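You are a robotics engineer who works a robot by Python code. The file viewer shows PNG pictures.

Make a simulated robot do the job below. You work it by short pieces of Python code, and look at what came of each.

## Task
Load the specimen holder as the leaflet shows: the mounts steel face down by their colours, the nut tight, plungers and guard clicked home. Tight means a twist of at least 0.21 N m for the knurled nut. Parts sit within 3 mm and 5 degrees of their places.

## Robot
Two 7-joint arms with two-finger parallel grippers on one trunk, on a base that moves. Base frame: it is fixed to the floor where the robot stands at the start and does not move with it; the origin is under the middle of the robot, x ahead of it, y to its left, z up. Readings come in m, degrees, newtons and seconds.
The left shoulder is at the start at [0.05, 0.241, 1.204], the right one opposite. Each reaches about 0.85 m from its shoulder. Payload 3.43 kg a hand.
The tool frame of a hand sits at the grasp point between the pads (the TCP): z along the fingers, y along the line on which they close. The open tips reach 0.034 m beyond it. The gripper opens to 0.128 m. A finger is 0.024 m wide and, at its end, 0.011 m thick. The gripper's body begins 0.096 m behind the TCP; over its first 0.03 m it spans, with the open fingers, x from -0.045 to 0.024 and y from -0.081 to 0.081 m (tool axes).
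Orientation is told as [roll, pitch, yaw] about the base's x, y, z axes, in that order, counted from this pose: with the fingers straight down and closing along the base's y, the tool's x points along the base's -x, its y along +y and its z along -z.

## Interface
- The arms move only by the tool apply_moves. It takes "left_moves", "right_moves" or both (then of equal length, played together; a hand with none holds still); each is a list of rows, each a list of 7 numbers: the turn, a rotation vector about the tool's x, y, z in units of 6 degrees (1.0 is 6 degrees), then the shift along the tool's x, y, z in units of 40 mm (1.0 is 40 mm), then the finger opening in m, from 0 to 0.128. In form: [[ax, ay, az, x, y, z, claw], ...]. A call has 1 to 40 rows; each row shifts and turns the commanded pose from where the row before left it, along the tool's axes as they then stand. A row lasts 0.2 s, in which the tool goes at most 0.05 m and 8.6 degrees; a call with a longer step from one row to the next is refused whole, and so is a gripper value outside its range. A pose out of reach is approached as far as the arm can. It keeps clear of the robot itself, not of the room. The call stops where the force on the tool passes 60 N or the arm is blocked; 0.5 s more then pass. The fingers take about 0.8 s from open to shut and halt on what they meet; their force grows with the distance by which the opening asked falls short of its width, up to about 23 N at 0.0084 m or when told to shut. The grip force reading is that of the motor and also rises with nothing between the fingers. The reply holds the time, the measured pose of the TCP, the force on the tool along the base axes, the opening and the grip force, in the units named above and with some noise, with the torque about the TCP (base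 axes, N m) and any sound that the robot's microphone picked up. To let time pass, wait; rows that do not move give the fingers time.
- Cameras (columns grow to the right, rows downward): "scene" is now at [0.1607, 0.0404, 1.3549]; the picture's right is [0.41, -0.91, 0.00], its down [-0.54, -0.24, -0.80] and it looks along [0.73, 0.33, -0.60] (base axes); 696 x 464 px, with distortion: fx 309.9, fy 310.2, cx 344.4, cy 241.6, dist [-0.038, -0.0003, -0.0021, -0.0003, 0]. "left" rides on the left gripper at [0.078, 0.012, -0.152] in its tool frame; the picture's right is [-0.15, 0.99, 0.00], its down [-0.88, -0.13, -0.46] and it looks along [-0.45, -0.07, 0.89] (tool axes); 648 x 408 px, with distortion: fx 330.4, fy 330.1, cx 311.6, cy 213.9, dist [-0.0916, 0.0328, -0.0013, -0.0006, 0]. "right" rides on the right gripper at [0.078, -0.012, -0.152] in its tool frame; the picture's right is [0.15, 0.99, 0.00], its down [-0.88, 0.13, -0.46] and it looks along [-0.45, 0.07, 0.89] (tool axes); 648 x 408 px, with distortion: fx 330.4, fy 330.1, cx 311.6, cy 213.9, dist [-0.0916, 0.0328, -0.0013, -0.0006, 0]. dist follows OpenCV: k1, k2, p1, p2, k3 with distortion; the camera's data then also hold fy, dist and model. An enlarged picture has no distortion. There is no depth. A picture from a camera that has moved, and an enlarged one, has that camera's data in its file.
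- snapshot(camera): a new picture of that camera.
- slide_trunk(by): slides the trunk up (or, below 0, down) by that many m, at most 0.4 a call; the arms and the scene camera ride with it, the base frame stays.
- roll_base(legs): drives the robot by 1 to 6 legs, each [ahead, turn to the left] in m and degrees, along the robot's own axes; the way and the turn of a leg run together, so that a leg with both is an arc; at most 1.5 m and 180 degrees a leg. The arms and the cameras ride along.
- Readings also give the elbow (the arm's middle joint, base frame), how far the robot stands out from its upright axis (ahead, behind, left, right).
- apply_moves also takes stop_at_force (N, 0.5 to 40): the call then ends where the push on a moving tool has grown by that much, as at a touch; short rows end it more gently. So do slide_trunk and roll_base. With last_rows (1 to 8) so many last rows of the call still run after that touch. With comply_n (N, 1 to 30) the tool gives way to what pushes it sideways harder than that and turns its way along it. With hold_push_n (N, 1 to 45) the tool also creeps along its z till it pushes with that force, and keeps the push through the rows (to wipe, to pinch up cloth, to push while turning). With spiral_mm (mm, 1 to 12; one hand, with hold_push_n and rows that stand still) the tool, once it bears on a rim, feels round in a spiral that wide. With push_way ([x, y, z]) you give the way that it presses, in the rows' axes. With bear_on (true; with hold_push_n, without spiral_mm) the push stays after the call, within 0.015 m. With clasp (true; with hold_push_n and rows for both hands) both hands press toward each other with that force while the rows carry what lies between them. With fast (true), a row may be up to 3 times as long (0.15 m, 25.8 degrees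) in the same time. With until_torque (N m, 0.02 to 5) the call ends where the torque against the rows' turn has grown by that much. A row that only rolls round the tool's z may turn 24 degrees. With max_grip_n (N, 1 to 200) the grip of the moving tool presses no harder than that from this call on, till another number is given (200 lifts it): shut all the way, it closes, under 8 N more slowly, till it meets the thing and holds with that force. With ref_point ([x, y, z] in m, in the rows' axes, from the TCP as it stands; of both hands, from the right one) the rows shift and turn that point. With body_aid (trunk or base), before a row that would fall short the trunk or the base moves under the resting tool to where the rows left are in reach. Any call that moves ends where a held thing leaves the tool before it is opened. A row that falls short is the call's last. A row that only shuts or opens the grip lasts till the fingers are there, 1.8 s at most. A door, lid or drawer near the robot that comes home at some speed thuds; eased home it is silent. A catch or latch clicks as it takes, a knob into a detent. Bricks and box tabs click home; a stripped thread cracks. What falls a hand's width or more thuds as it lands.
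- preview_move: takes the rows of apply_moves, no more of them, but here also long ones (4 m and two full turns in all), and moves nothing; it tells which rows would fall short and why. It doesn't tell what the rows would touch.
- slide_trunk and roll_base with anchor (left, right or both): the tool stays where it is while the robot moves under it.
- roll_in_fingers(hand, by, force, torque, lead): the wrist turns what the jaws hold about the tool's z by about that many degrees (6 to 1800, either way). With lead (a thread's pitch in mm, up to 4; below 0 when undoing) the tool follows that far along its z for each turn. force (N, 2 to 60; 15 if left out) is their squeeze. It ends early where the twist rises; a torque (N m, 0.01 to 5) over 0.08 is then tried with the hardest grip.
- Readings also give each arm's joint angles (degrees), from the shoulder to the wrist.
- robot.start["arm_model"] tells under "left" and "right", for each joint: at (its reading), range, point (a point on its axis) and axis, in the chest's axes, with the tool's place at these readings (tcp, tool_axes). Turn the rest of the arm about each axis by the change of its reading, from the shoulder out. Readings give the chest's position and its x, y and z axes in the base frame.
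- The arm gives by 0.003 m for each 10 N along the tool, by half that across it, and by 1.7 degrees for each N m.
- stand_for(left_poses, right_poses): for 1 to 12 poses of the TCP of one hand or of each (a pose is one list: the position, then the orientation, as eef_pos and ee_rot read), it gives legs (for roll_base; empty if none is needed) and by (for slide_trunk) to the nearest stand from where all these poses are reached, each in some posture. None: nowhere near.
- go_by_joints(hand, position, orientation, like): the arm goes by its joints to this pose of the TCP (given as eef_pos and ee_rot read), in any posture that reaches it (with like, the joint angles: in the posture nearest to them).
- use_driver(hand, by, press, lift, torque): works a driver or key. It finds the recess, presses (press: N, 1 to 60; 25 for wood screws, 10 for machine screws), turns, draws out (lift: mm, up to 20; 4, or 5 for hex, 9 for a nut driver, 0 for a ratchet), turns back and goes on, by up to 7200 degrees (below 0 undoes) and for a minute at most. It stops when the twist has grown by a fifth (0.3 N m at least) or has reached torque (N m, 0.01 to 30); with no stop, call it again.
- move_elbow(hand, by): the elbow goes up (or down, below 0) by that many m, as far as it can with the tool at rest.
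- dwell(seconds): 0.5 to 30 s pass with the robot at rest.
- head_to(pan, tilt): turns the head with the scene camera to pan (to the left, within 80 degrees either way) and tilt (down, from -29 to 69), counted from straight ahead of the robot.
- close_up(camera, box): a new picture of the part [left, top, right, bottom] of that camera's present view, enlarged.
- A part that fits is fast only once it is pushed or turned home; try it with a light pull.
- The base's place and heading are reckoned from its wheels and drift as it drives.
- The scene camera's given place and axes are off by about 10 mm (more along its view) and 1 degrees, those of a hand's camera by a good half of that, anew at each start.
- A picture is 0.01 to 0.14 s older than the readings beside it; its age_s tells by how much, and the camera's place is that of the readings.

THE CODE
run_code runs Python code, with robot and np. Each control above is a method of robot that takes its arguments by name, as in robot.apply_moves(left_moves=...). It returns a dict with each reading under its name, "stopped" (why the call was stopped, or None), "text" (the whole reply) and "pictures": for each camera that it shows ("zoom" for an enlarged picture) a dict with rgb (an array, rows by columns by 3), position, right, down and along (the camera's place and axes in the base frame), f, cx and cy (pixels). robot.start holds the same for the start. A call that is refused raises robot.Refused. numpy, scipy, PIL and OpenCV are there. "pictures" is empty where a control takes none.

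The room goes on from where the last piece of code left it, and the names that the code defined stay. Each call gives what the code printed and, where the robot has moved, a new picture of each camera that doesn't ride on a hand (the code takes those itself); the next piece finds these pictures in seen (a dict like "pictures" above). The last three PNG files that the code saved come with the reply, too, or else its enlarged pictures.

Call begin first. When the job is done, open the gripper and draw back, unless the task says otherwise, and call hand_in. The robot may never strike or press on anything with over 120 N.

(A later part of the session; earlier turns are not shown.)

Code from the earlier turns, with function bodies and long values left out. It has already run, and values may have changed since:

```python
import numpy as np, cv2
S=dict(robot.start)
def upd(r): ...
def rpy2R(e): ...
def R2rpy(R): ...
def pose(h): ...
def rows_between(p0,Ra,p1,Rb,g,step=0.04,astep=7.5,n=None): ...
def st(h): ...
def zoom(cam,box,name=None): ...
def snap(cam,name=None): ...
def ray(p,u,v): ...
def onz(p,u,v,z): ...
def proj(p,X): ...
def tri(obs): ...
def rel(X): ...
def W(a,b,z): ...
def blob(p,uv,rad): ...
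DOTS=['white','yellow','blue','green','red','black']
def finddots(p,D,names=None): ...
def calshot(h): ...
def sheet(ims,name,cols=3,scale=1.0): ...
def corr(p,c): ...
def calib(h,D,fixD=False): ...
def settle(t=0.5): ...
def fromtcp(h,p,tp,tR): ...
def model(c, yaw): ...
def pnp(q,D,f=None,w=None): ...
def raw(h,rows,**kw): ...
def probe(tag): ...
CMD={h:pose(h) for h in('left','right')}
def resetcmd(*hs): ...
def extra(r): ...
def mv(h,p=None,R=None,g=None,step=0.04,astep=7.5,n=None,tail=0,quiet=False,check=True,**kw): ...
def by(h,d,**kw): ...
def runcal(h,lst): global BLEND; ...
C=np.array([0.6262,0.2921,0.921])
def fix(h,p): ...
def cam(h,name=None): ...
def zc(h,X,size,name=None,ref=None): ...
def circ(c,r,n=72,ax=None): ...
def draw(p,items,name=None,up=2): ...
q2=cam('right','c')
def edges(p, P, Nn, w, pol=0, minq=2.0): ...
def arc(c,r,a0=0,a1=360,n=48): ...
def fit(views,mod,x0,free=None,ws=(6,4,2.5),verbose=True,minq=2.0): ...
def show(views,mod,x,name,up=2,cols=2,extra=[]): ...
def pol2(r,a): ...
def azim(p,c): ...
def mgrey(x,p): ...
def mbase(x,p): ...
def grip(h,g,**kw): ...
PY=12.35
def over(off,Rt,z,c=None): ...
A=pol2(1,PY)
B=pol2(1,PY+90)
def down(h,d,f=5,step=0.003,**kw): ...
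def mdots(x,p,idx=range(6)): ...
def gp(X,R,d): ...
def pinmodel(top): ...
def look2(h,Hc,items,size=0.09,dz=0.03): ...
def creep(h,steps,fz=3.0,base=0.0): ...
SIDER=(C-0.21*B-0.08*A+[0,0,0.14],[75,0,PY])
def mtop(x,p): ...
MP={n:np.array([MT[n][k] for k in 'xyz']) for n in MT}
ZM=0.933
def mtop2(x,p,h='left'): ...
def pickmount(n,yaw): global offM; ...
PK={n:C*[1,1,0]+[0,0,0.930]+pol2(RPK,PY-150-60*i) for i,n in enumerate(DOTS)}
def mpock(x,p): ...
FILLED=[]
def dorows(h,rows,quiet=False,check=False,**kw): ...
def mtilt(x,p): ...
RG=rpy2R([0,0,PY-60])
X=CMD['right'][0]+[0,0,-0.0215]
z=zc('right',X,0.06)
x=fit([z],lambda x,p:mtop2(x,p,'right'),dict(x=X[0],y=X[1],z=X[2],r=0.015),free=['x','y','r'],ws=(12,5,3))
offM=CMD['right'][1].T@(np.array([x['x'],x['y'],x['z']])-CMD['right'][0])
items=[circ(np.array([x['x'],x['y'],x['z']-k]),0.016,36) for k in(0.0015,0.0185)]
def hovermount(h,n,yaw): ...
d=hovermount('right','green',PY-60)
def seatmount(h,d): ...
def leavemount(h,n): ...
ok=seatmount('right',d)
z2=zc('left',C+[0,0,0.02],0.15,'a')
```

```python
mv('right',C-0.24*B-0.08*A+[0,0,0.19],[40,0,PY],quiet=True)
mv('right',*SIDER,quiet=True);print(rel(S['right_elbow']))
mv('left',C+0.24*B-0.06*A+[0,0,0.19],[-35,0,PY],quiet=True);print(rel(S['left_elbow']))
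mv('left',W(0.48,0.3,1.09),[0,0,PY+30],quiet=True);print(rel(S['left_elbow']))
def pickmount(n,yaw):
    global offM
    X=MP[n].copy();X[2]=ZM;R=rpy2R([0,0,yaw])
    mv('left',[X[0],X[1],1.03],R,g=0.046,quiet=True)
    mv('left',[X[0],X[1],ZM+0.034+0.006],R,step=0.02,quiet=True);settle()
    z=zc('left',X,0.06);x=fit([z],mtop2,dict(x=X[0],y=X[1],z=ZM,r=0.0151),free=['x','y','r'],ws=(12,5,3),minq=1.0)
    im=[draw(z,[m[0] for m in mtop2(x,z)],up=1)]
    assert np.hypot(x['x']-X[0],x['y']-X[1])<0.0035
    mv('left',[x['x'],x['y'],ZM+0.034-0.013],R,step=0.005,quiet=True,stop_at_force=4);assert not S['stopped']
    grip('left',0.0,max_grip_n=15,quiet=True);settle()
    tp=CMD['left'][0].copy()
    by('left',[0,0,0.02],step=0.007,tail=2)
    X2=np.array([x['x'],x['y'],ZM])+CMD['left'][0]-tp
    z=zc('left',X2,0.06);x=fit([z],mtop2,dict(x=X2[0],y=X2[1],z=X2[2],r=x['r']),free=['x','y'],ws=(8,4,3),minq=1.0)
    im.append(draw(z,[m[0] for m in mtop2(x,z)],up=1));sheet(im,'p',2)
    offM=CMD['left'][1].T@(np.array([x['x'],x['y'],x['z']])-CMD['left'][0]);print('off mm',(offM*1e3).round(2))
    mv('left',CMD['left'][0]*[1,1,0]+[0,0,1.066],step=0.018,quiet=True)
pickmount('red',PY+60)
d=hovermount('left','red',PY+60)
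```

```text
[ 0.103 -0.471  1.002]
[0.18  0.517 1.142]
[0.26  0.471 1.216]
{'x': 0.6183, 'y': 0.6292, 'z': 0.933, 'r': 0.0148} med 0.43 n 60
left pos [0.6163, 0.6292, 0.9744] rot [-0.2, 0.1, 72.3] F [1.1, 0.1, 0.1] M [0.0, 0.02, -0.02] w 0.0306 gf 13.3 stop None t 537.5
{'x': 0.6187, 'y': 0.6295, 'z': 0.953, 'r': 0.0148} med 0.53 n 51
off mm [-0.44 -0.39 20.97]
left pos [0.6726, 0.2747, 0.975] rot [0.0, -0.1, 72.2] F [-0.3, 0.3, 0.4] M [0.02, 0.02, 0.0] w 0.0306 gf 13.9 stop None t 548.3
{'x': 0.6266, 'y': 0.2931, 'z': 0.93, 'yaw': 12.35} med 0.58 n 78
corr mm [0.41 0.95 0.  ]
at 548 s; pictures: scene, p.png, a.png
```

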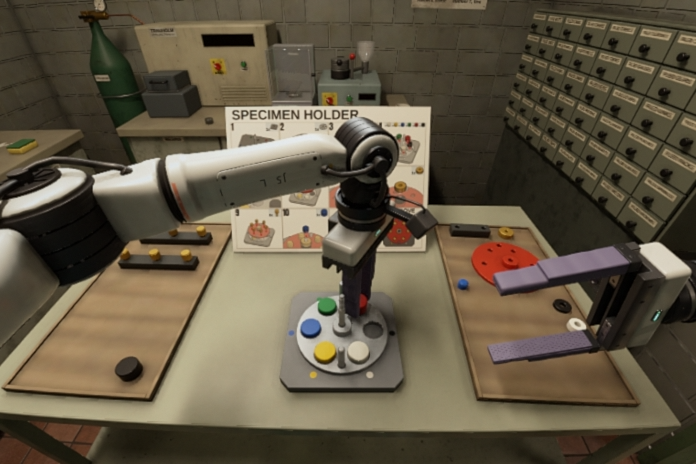

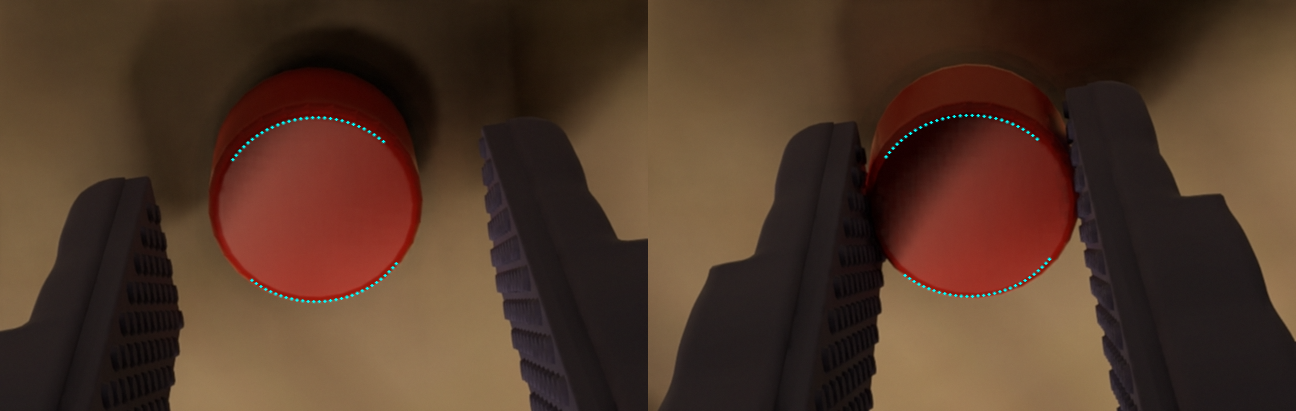

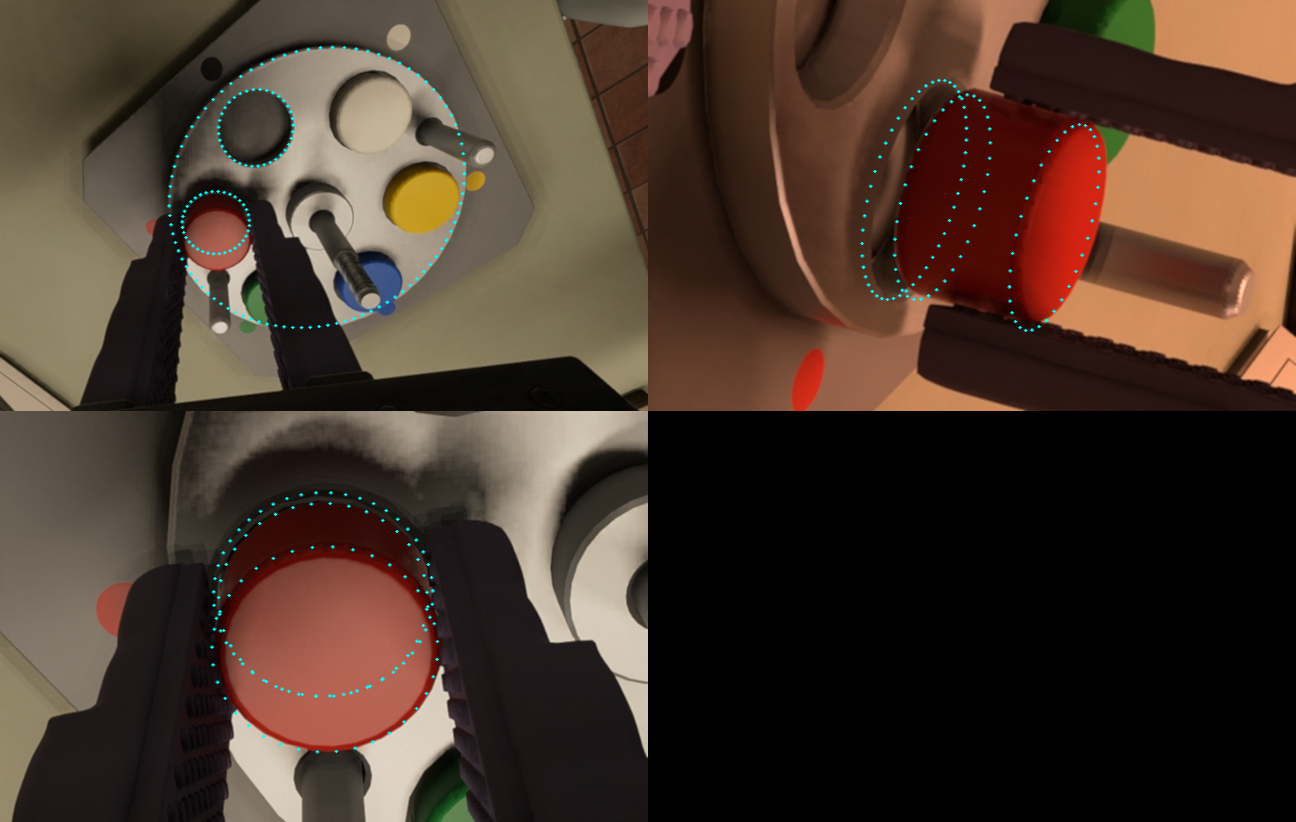

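```python
ok=seatmount('left',d-0.0004*CMD['left'][1][:,1]);assert ok
leavemount('left','red')
mv('left',W(0.40,0.22,1.08),[0,0,PY],quiet=True)
pickmount('black',PY);offM[1]=0.0
d=hovermount('left','black',PY)
```

```text
[0.6738 0.2773 0.972 ] 0.9725 F(A,B,z) [-0.6  0.  -0.7] [0.03, -0.01, 0.01] 0.0306
[0.6738 0.2771 0.9702] 0.9714 F(A,B,z) [ 0.3  0.5 -0.7] [0.0, 0.0, -0.03] 0.0306
[0.6739 0.2771 0.9681] 0.967 F(A,B,z) [ 0.7  0.2 -0.3] [0.03, -0.02, 0.01] 0.0306
[0.6739 0.2771 0.9646] 0.9655 F(A,B,z) [0.8 0.2 1. ] [0.02, 0.01, 0.0] 0.0306
tcp [0.6739 0.2771 0.9646] False
{'x': 0.496, 'y': 0.5867, 'z': 0.933, 'r': 0.0149} med 0.47 n 60
left pos [0.4959, 0.5878, 0.9742] rot [0.1, 0.2, 12.4] F [-0.9, 0.7, -0.2] M [-0.02, 0.01, 0.0] w 0.0309 gf 14.2 stop None t 565.9
{'x': 0.4959, 'y': 0.5869, 'z': 0.953, 'r': 0.0149} med 0.45 n 60
off mm [ 0.09  0.22 20.96]
left pos [0.6381, 0.2419, 0.9741] rot [0.1, 0.2, 12.4] F [0.6, -1.0, -0.4] M [-0.01, -0.03, -0.03] w 0.0309 gf 13.7 stop None t 576.7
{'x': 0.6267, 'y': 0.2921, 'z': 0.93, 'yaw': 12.35} med 0.47 n 46
corr mm [0.54 0.05 0.  ]
at 577 s; pictures: scene, p.png, a.png
```

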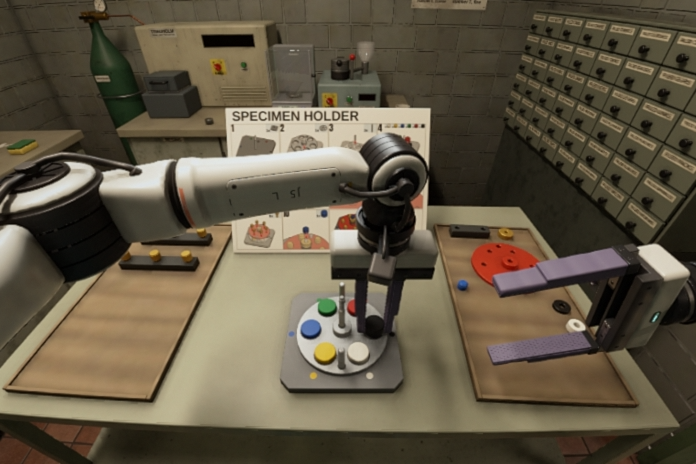

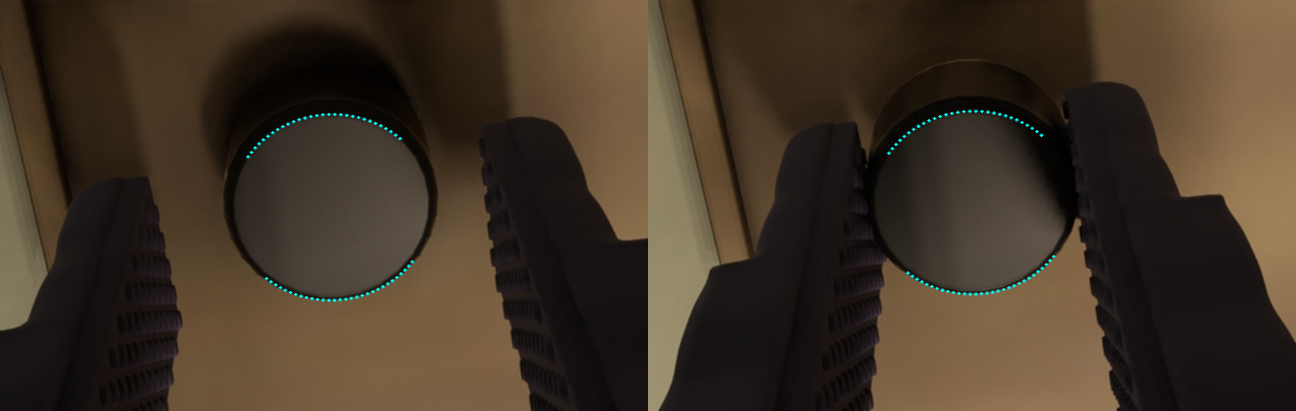

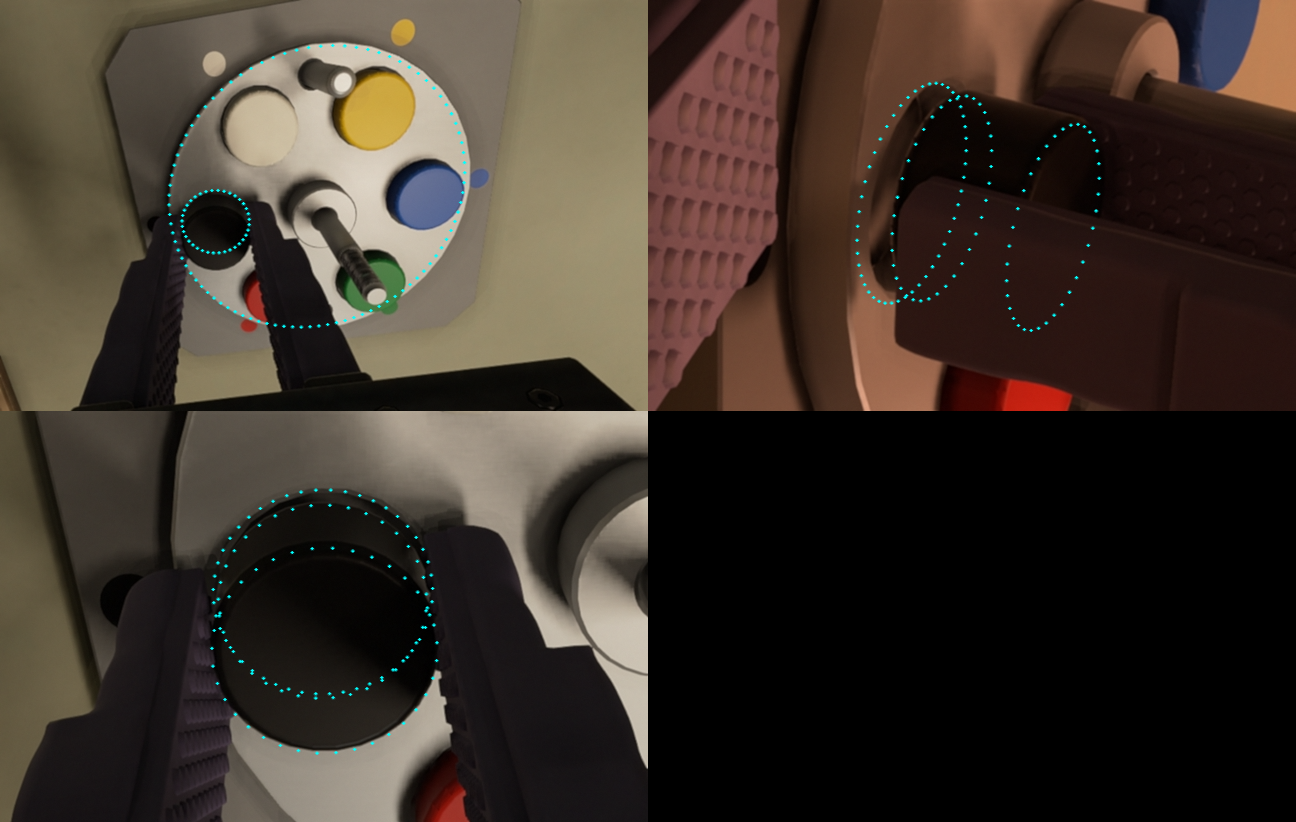

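```python
q=cam('left');z=zc('left',C+[0,0,0.01],0.19,ref=q)
x=fit([z],mpock,dict(x=C[0],y=C[1],z=0.930,yaw=PY),free=['x','y','z'],ws=(6,3,1.5))
d=np.array([x['x']-C[0],x['y']-C[1],0]);print(d)
draw(z,[m[0] for m in mpock(x,z)],'a')
if np.linalg.norm(d)<0.002:
    ok=seatmount('left',d);assert ok
    leavemount('left','black')
```

```text
{'x': 0.6258, 'y': 0.2925, 'z': 0.9334, 'yaw': 12.35} med 0.28 n 97
[-0.00042316  0.00042295  0.        ]
[0.6367 0.2439 0.9718] 0.9711 F(A,B,z) [ 0.   0.  -1.4] [0.01, 0.01, -0.01] 0.0309
[0.6368 0.2439 0.9697] 0.9685 F(A,B,z) [-0.2 -0.7 -0.7] [0.0, -0.03, 0.02] 0.0309
[0.6369 0.2439 0.9677] 0.9685 F(A,B,z) [-0.5 -0.3 -1. ] [-0.02, 0.04, 0.04] 0.0309
[0.637  0.2439 0.9645] 0.9652 F(A,B,z) [-0.2  1.   1.4] [-0.02, -0.02, 0.04] 0.0309
tcp [0.637  0.2439 0.9645] False
at 585 s; pictures: scene, a.png
```

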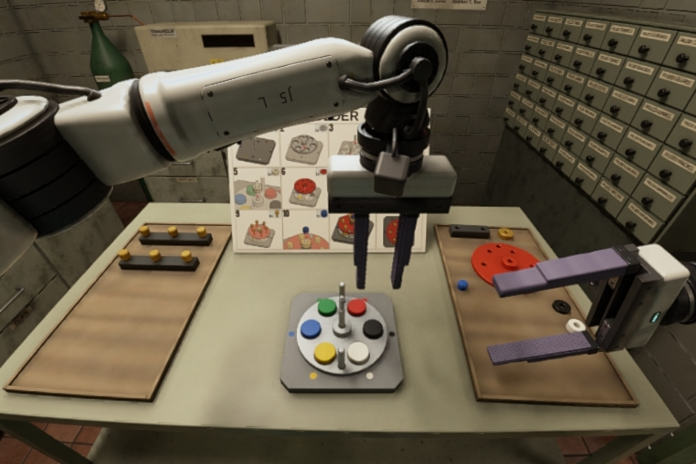

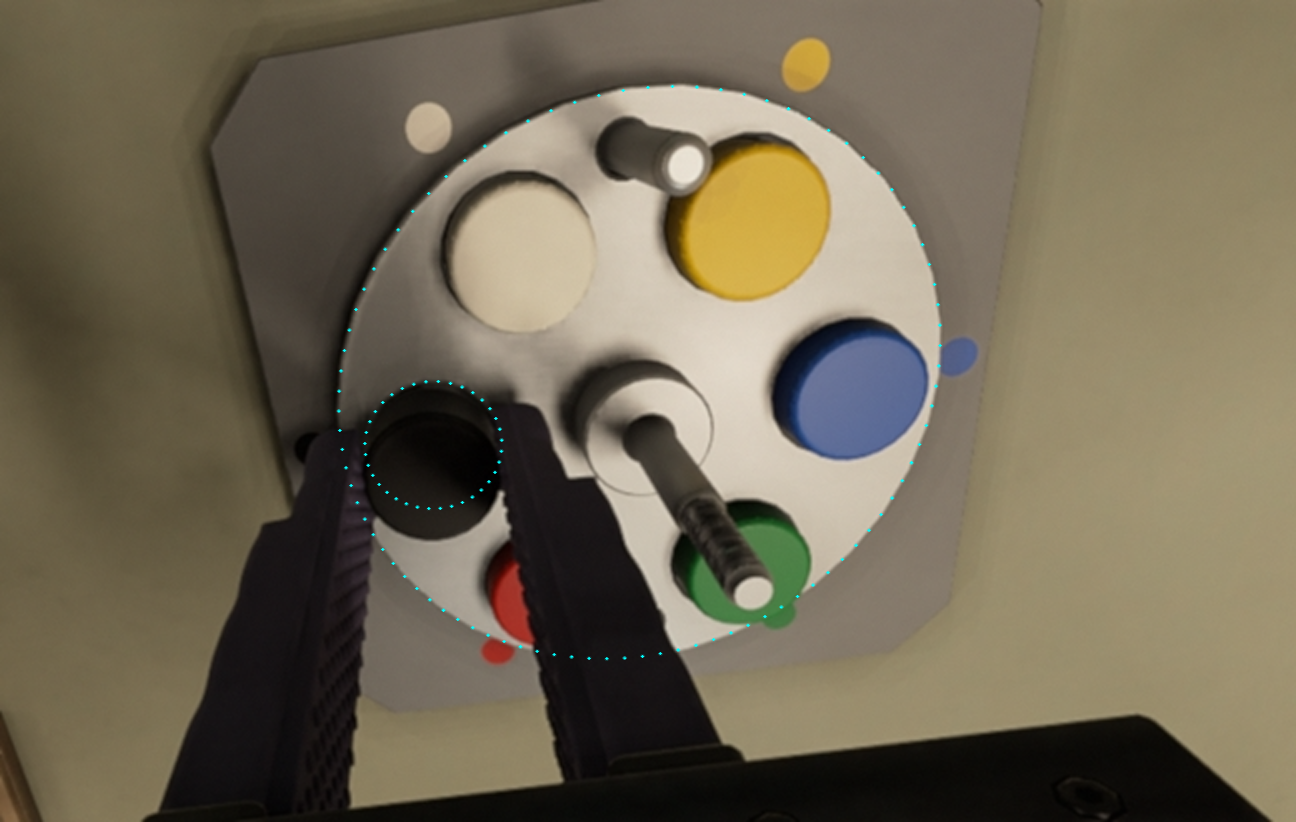

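```python
VV=[]
for pp,e in [(C+[0,0,0.14]-0.02*A,[0,0,PY]),(C+[0,0,0.14]-0.03*A+0.02*B,[-20,-15,PY]),(C+[0,0,0.14]+0.02*B,[0,0,PY+100])]:
    mv('left',pp,e,g=0.128,quiet=True);settle();VV.append(zc('left',C+[0,0,0.015],0.17))
for n in DOTS:
    x=fit(VV,mtop,dict(x=PK[n][0],y=PK[n][1],z=0.941,r=0.0152),free=['x','y','z'],ws=(4,2.5,2),verbose=False)
    print(n,((np.array([x['x'],x['y']])-PK[n][:2])*1e3).round(1),round(x['z'],4))
mv('left',C+0.24*B-0.08*A+[0,0,0.19],[0,0,PY],quiet=True)
zs=zc('right',C+[0,0,0.02],0.15)
sheet([VV[0]['rgb'],VV[1]['rgb'],VV[2]['rgb'],zs['rgb']],'a',2)
```

```text
white [0.1 1.1] 0.9421
yellow [0.1 0.6] 0.9425
blue [-0.9  0.4] 0.9431
green [1.1 1.5] 0.9412
red [0.7 0.2] 0.9415
black [1.8 0.2] 0.9399
at 596 s; pictures: scene, a.png
```

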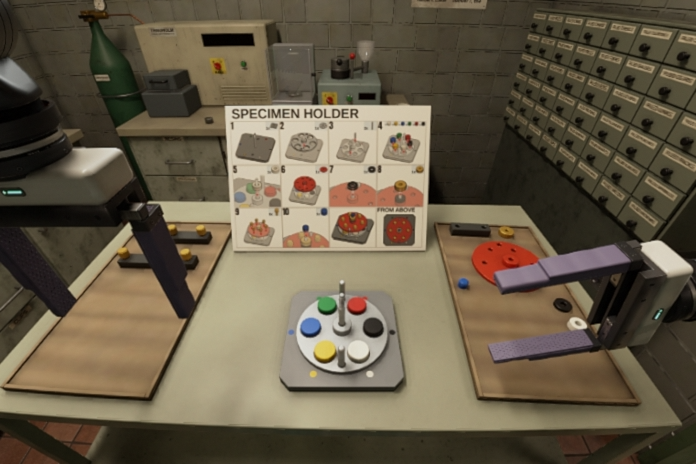

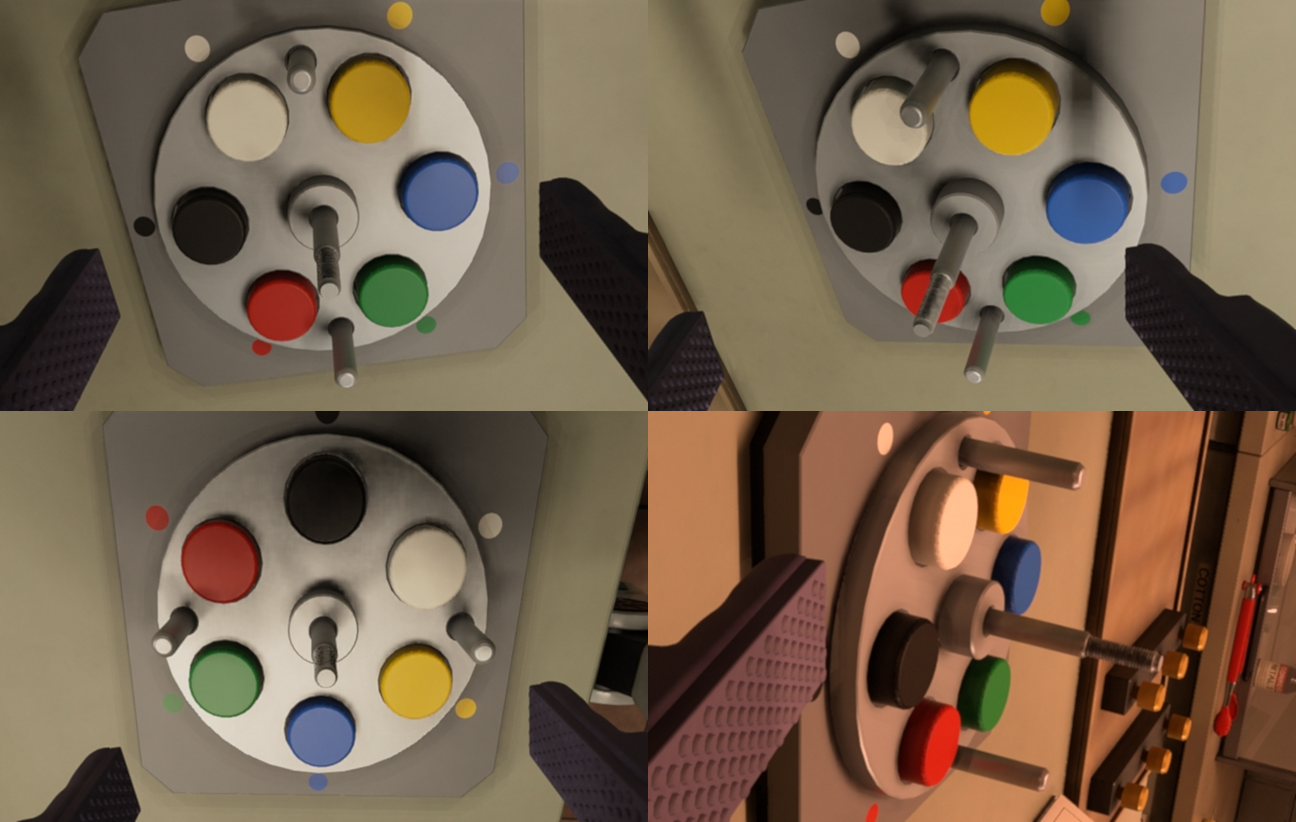

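```python
mv('left',C+0.24*B-0.08*A+[0,0,0.19],[-40,0,PY],quiet=True)
SIDEL=(C+0.22*B-0.08*A+[0,0,0.14],[-75,0,PY])
mv('left',*SIDEL,quiet=True);print(rel(S['left_elbow']))
mv('right',C-0.24*B-0.06*A+[0,0,0.19],[35,0,PY],quiet=True);print(rel(S['right_elbow']))
mv('right',W(0.46,-0.33,1.09),[0,0,PY-10],quiet=True);print(rel(S['right_elbow']))
SW=W(0.495,-0.40,0.92)
VS=[]
for pp,e in [(SW+[0,0,0.09],[0,0,PY-10]),(SW+[0,0,0.09],[0,0,PY-100]),(SW+[0,0,0.08]-0.02*A,[0,-25,PY-10])]:
    mv('right',pp,e,quiet=True);settle();print(rel(S['right_elbow']))
    VS.append(zc('right',SW,0.11))
sheet([v['rgb'] for v in VS],'a',2)
```

```text
[0.095 0.471 0.993]
[ 0.2   -0.504  1.115]
[ 0.239 -0.488  1.197]
[ 0.218 -0.505  1.187]
[ 0.219 -0.503  1.187]
[ 0.122 -0.542  1.188]
at 612 s; pictures: scene, a.png
```

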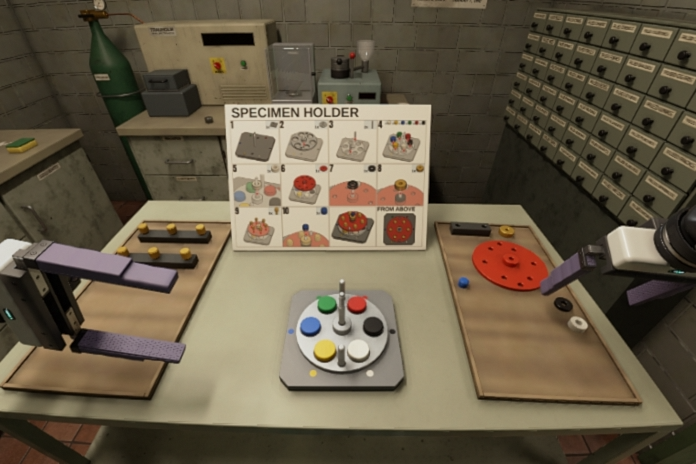

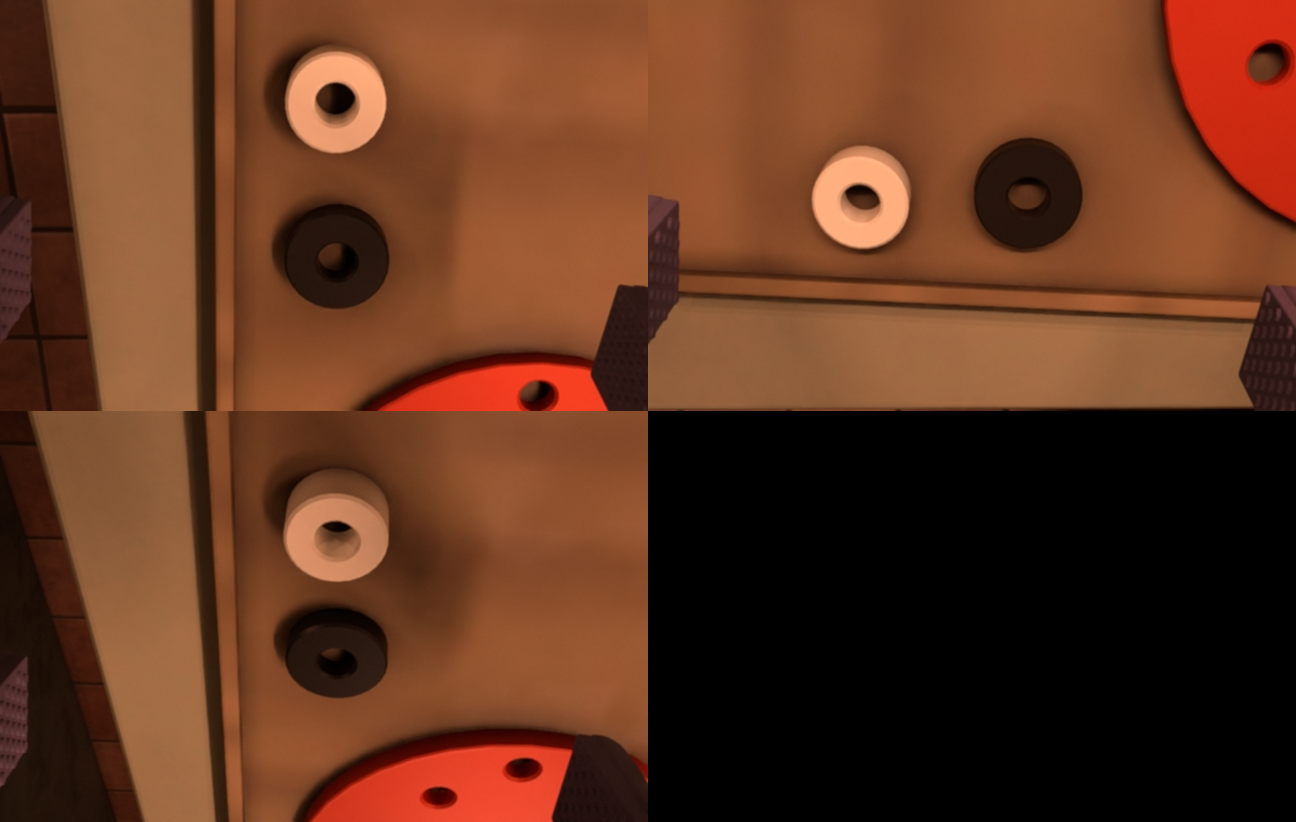

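```python
def mring(x,p):
    c=np.array([x['x'],x['y'],x['z']]);az=azim(p,c)
    return [(*arc(c,x['R'],az+95,az+265,n=30),0),(*arc(c-[0,0,x['h']],x['R'],az-70,az+70,n=30),0),(*arc(c,x['r'],az-80,az+80,n=16),0)]
Xs,e=tri([(VS[0],336,104),(VS[1],860-648,202),(VS[2],336,540-411)]);print(Xs,e)
Xw,e=tri([(VS[0],336,262),(VS[1],1027-648,197),(VS[2],336,661-411)]);print(Xw,e)
xs=fit(VS,mring,dict(x=Xs[0],y=Xs[1],z=Xs[2],R=0.013,h=0.011,r=0.0055),ws=(5,3,2))
xw=fit(VS,mring,dict(x=Xw[0],y=Xw[1],z=Xw[2],R=0.0145,h=0.006,r=0.0055),ws=(5,3,2))
sheet([draw(v,[m[0] for m in mring(xs,v)+mring(xw,v)],up=1) for v in VS],'a',2)
print('rim',rel(onz(VS[0],236,100,0.9135)),rel(onz(VS[0],236,260,0.9135)),rel(Xs),rel(Xw))
```

```text
[ 0.72039756 -0.09509548  0.92471121] [0.00037135621659569357, 0.00020952805972041384, 0.0002029136549328285]
[ 0.76464123 -0.08618063  0.92058183] [0.0005760817918778665, 0.00030702478432937313, 0.0004524463959896658]
{'x': 0.7203, 'y': -0.0954, 'z': 0.9243, 'R': 0.013, 'h': 0.01, 'r': 0.0051} med 0.51 n 212
{'x': 0.7648, 'y': -0.0862, 'z': 0.9207, 'R': 0.0147, 'h': 0.0068, 'r': 0.0058} med 0.49 n 223
rim [ 0.467 -0.423  0.914] [ 0.513 -0.426  0.914] [ 0.465 -0.396  0.925] [ 0.51  -0.397  0.921]
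at 612 s; pictures: a.png
```

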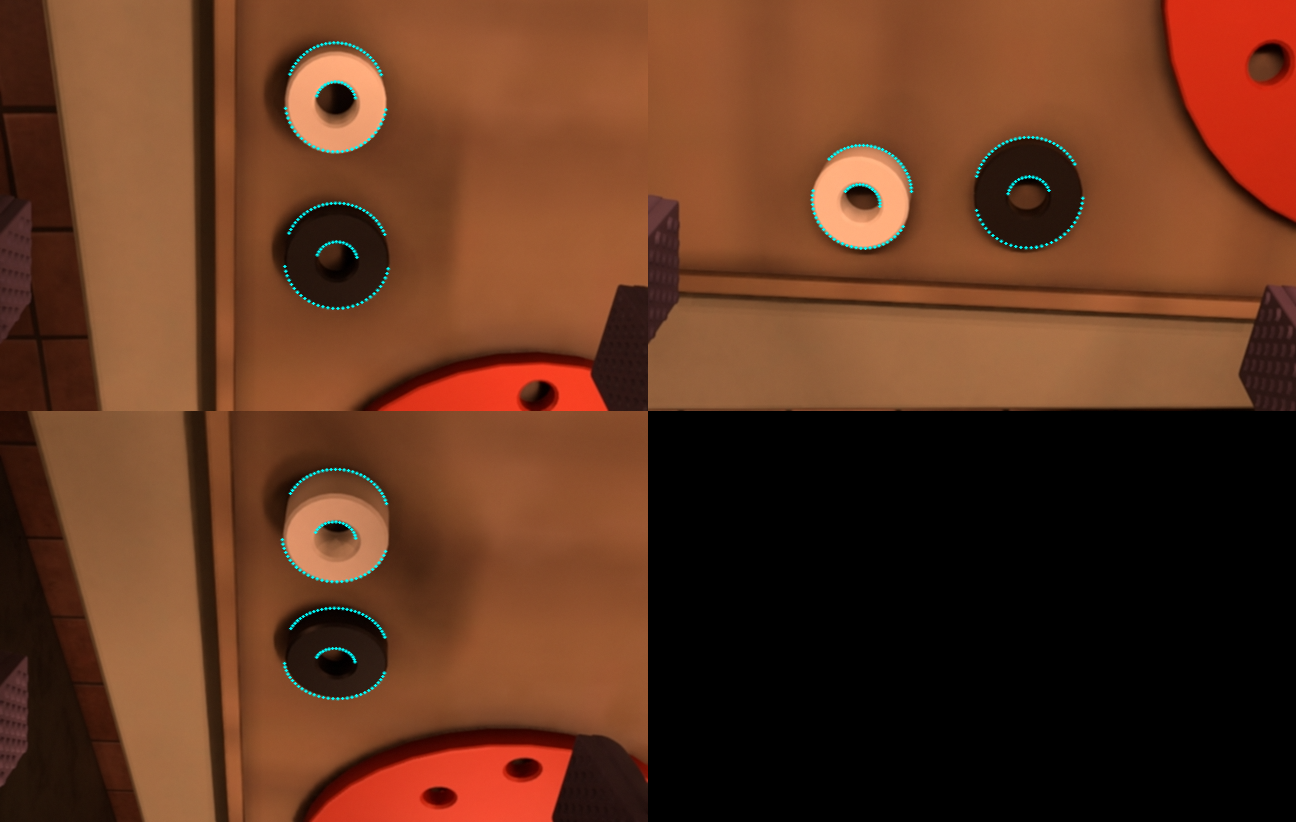

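```python
def mring2(x,p,h='right'):
    c=np.array([x['x'],x['y'],x['z']]);az=azim(p,c)
    return [(*arc(c,x['R'],az+130,az+230,n=30),0),(*arc(c-[0,0,x['h']],x['R'],az-50,az+50,n=30),0)]
def pickring(x0,yaw,opening,force=15):
    h='right';R=rpy2R([0,0,yaw]);X=np.array([x0[k] for k in 'xyz'])
    mv(h,[X[0],X[1],1.0],R,g=opening,quiet=True,tail=2)
    mv(h,[X[0],X[1],X[2]+0.034+0.004],R,step=0.015,quiet=True);settle()
    z=zc(h,X,0.06);x=fit([z],mring2,x0,free=['x','y'],ws=(10,5,3))
    assert np.hypot(x['x']-X[0],x['y']-X[1])<0.003
    im=[draw(z,[m[0] for m in mring2(x,z)],up=1)]
    mv(h,[x['x'],x['y'],X[2]+0.034+0.004],R,quiet=True)
    mv(h,[x['x'],x['y'],0.952],R,step=0.003,quiet=True,stop_at_force=3);assert not S['stopped']
    creep(h,[0.001]*7,fz=1.8)
    im.append(zc(h,X,0.06)['rgb']);sheet(im,'p',2)
    return x
xs2=pickring(xs,PY-90,0.033)
```

```text
{'x': 0.7206, 'y': -0.0952, 'z': 0.9243, 'R': 0.013, 'h': 0.01, 'r': 0.0051} med 0.24 n 60
[ 0.7208 -0.0953  0.951 ] 0.9512 F(A,B,z) [ 1.1  1.  -0.7] [0.02, 0.01, -0.01] 0.033
[ 0.7208 -0.0953  0.9499] 0.9494 F(A,B,z) [-1.3  0.8  0.5] [0.0, -0.02, -0.03] 0.033
[ 0.7208 -0.0955  0.9489] 0.9485 F(A,B,z) [ 0.3 -1.1  0.4] [-0.01, -0.03, -0.01] 0.033
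[ 0.7208 -0.0955  0.948 ] 0.9485 F(A,B,z) [0.2 0.8 0. ] [0.0, -0.01, 0.02] 0.033
[ 0.7208 -0.0955  0.9469] 0.9467 F(A,B,z) [0.2 0.2 1.4] [-0.02, -0.02, -0.01] 0.0333
[ 0.7208 -0.0954  0.946 ] 0.9466 F(A,B,z) [0.5 0.8 2.9] [-0.02, -0.05, 0.02] 0.0332
at 623 s; pictures: scene, p.png
```

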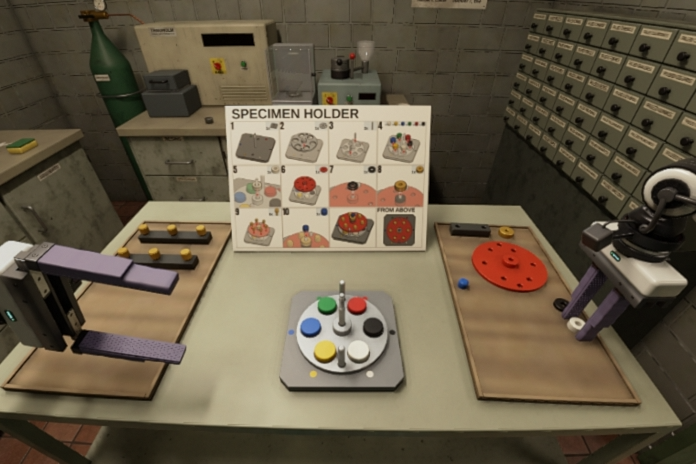

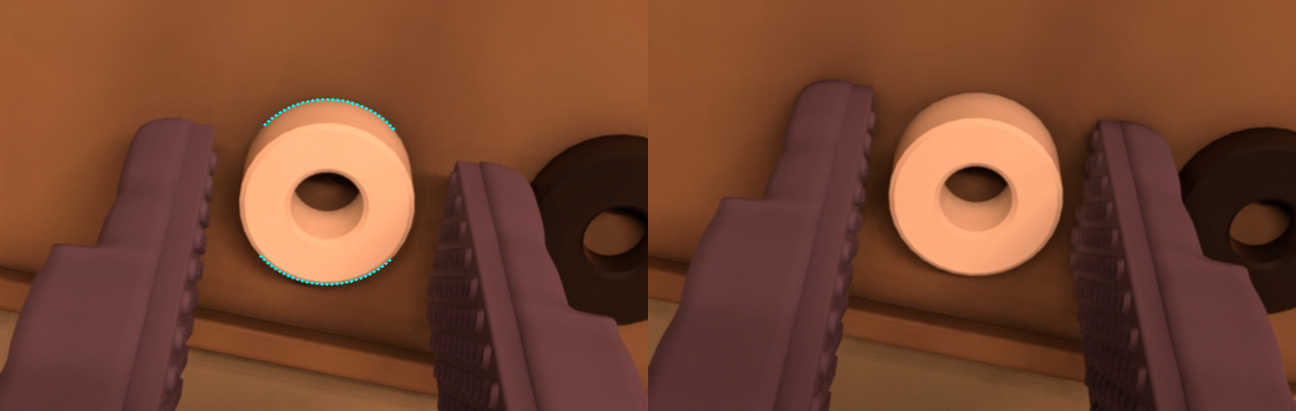

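```python
def liftring(x,force=15,zt=0.948):
    global offR,ringx
    h='right'
    mv(h,CMD[h][0]*[1,1,0]+[0,0,zt],quiet=True)
    grip(h,0.0,max_grip_n=force,quiet=True);settle()
    tp=CMD[h][0].copy()
    by(h,[0,0,0.015],step=0.005,tail=2)
    X=np.array([x[k] for k in 'xyz'])+CMD[h][0]-tp
    z=zc(h,X,0.06);ringx=fit([z],mring2,dict(x,x=X[0],y=X[1],z=X[2]),free=['x','y'],ws=(8,4,3))
    draw(z,[m[0] for m in mring2(ringx,z)],'p',up=1)
    offR=CMD[h][1].T@(np.array([ringx[k] for k in 'xyz'])-CMD[h][0]);print('off mm',(offR*1e3).round(2))
def mloc(x,p):
    c=np.array([x['x'],x['y'],x['z']])
    return [(*arc(c+[0,0,0.0095],0.0722,n=90),-1)]+mdots(dict(x,rd=0.005),p)
def locate(h,q=None,mod=None,x0=None):
    q=q or cam(h);z=zc(h,C+[0,0,0.01],0.2,ref=q);mod=mod or mloc
    x=fit([z],mod,x0 or dict(x=C[0],y=C[1],z=C[2],yaw=PY),free=['x','y','z','yaw'],ws=(5,2.5,1.5))
    return x,draw(z,[m[0] for m in mod(x,z)],up=1)
def hoverring(yaw,hgt,mod=None):
    h='right';R=rpy2R([0,0,yaw])
    mv(h,CMD[h][0]*[1,1,0]+[0,0,1.0],step=0.015,quiet=True)
    mv(h,over(offR,R,1.012+hgt+0.012,C-0.14*B),R,step=0.018,astep=5,quiet=True)
    mv(h,over(offR,R,1.012+hgt+0.012),R,step=0.018,quiet=True)
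    mv(h,over(offR,R,1.012+hgt+0.003),R,step=0.005,quiet=True);settle();st(h)
    return checkring(hgt,mod)
def checkring(hgt,mod=None):
    h='right';q=cam(h);x,im=locate(h,q,mod)
    X=CMD[h][0]+CMD[h][1]@offR
    z=zc(h,X,0.05,ref=q);xr=fit([z],mring2,dict(ringx,x=X[0],y=X[1],z=X[2]),free=['x','y'],ws=(8,4,3))
    d=np.array([x['x']-xr['x'],x['y']-xr['y'],0]);print('corr mm A,B',round(d@A*1e3,2),round(d@B*1e3,2))
    pt=np.array([x['x'],x['y'],x['z']+0.091])
    zs=zc('left',C+[0,0,0.09],0.05)
    ax=[C+[0,0,k] for k in np.arange(0.06,0.115,0.003)]
    sheet([im,draw(z,[m[0] for m in mring2(xr,z)]+[circ(pt,0.0032,20)],up=1),draw(zs,[ax,circ(np.r_[C[:2],X[2]-xr['h']],xr['R'],40)],up=1)],'a',2)
    return d
liftring(xs2)
d=hoverring(PY,0.012)
```

```text
right pos [0.7219, -0.095, 0.9629] rot [0.0, -0.2, -77.7] F [-0.4, -0.1, -0.9] M [0.0, 0.01, 0.0] w 0.0251 gf 13.5 stop None t 626.9
{'x': 0.7206, 'y': -0.0949, 'z': 0.9393, 'R': 0.013, 'h': 0.01, 'r': 0.0051} med 0.23 n 60
off mm [ 0.4  -0.05 23.7 ]
right pos [0.6259, 0.2921, 1.0512] rot [0.1, 0.0, 12.5] F [-0.3, 0.6, -0.4] M [-0.02, -0.03, -0.02] w 0.0251 gf 13.0 stop None t 635.4
{'x': 0.6269, 'y': 0.2922, 'z': 0.922, 'yaw': 12.1507} med 0.3 n 173
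{'x': 0.6262, 'y': 0.2921, 'z': 1.027, 'R': 0.013, 'h': 0.01, 'r': 0.0051} med 0.5 n 53
corr mm A,B 0.76 -0.09
at 635 s; pictures: scene, p.png, a.png
```

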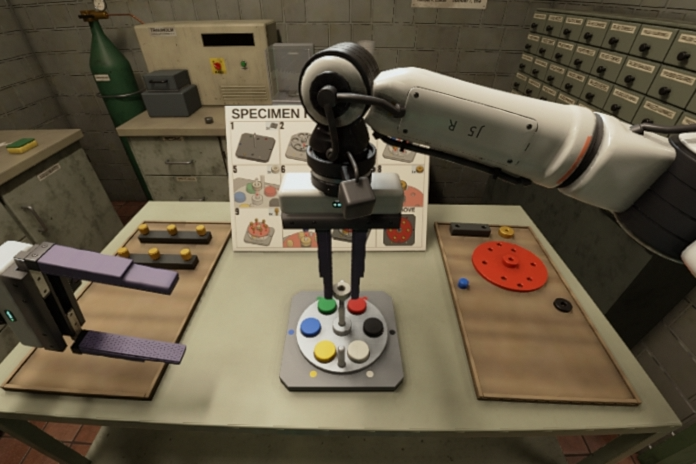

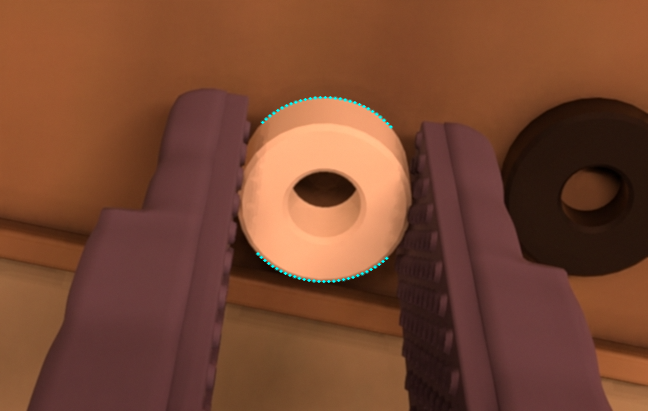

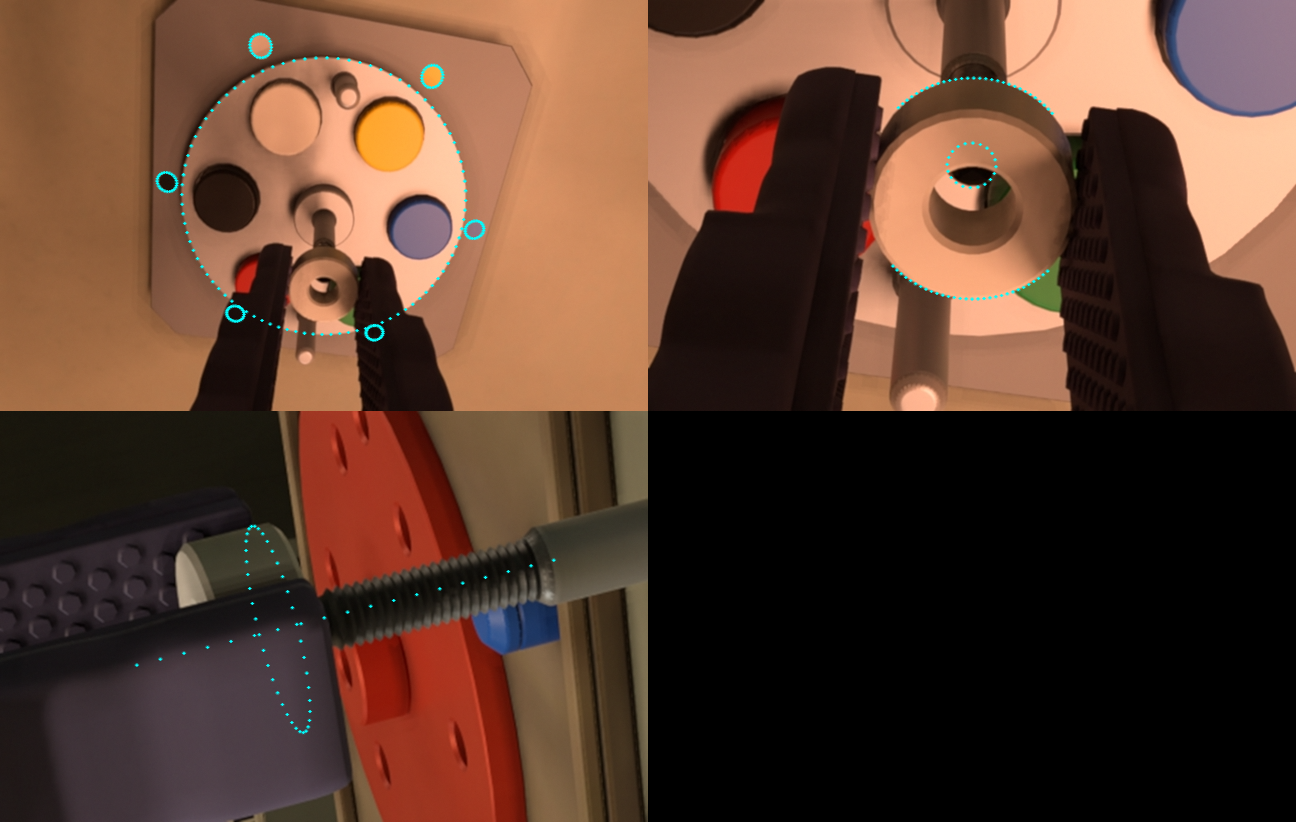

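```python
by('right',d*0.7,quiet=True)
hit=creep('right',[0.003,0.003,0.003],fz=2.5);assert not hit
down('right',0.017,f=3,step=0.003,quiet=True);assert not S['stopped']
hit=creep('right',[0.003,0.003,0.003,0.003],fz=2.5);assert not hit
down('right',0.027,f=3,step=0.003,quiet=True);assert not S['stopped']
hit=creep('right',[0.002,0.001,0.001,0.001,0.001,0.001,0.001,0.001],fz=2.5)
print('ring top',(CMD['right'][0]+CMD['right'][1]@offR).round(4))
zs=zc('left',C+[0,0,0.035],0.07,'a')
```

```text
[0.627  0.2923 1.0476] 1.0451 F(A,B,z) [-0.2 -0.2 -0.7] [0.0, -0.01, -0.04] 0.0251
[0.627  0.2922 1.0444] 1.043 F(A,B,z) [-0.3 -0.3 -1. ] [-0.02, 0.05, 0.03] 0.0251
[0.6269 0.2921 1.0413] 1.0394 F(A,B,z) [ 0.3 -0.3  0.2] [-0.05, 0.01, 0.02] 0.0251
[0.6268 0.292  1.0212] 1.0211 F(A,B,z) [-0.  -0.2 -0.7] [0.0, -0.01, 0.0] 0.0251
[0.6269 0.292  1.0181] 1.0168 F(A,B,z) [ 0.6 -0.7 -0.1] [-0.01, -0.02, 0.0] 0.0251
[0.6269 0.292  1.015 ] 1.014 F(A,B,z) [ 0.6 -0.1 -0.4] [0.01, 0.01, -0.02] 0.0251
[0.6269 0.2921 1.0119] 1.0106 F(A,B,z) [ 0.5 -0.7  0.8] [-0.02, 0.0, -0.01] 0.0251
[0.6269 0.2921 0.9827] 0.9818 F(A,B,z) [ 1.1 -0.7 -0.2] [0.04, 0.02, 0.02] 0.0251
[0.6268 0.2921 0.9817] 0.9816 F(A,B,z) [0.6 0.4 0.3] [0.02, 0.03, 0.01] 0.0251
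[0.6268 0.292  0.9806] 0.9799 F(A,B,z) [-0.2  0.5 -0.1] [0.02, 0.01, 0.01] 0.0251
[0.6267 0.2921 0.9797] 0.9802 F(A,B,z) [ 0.7 -0.2  0.8] [-0.01, -0.02, 0.01] 0.0251
[0.6267 0.2922 0.9788] 0.9802 F(A,B,z) [-0.2  0.2  2.3] [-0.01, -0.04, 0.01] 0.0251
[0.6266 0.2922 0.978 ] 0.9802 F(A,B,z) [-0.3  0.1  3.6] [0.0, -0.03, 0.03] 0.0251
ring top [0.6262 0.2921 0.9543]
at 653 s; pictures: scene, a.png
```

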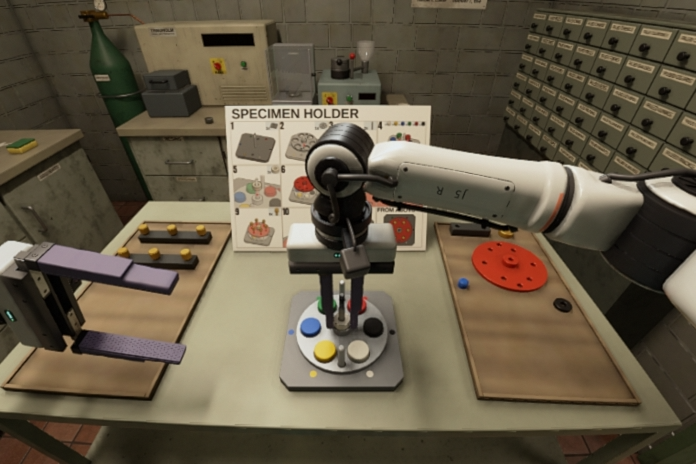

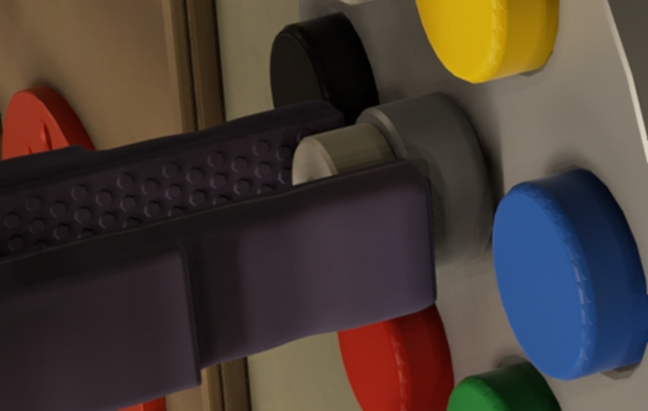

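```python
by('right',[0,0,0.0017],quiet=True)
grip('right',0.04,quiet=True)
by('right',[0,0,0.10],step=0.025,quiet=True)
Rd,e=tri([(q2,286.5,144.5),(fix('scene',snap('scene')),510.5,259)]);print(Rd,e,rel(Rd))
mv('right',W(0.5,-0.25,1.07),[0,0,PY-10],g=0.128,quiet=True)
VR=[]
for pp,e in [(Rd+[0,0,0.09]-0.02*A,[0,0,PY-15]),(Rd+[0,0,0.09]-0.01*A,[0,0,PY-100]),(Rd+[0,0,0.08]-0.02*A,[0,-25,PY-10])]:
    mv('right',pp,e,quiet=True);settle();print(rel(S['right_elbow']),S['right_joint angles'])
    VR.append(zc('right',Rd-[0,0,0.015],0.17))
sheet([v['rgb'] for v in VR],'a',2)
```

```text
[ 0.8567066  -0.00733421  0.93492267] [0.00034073216887046004, 0.00034073216887044026] [ 0.616 -0.338  0.935]
[ 0.308 -0.414  1.219] [93.8, 37.9, -85.4, 56.8, -91.6, 97.4, -146.7]
[ 0.315 -0.403  1.222] [93.4, 35.0, -84.2, 51.5, -92.5, 97.9, -64.4]
[ 0.244 -0.485  1.213] [93.7, 54.9, -90.2, 91.4, -106.0, 75.7, -132.3]
at 666 s; pictures: scene, a.png
```

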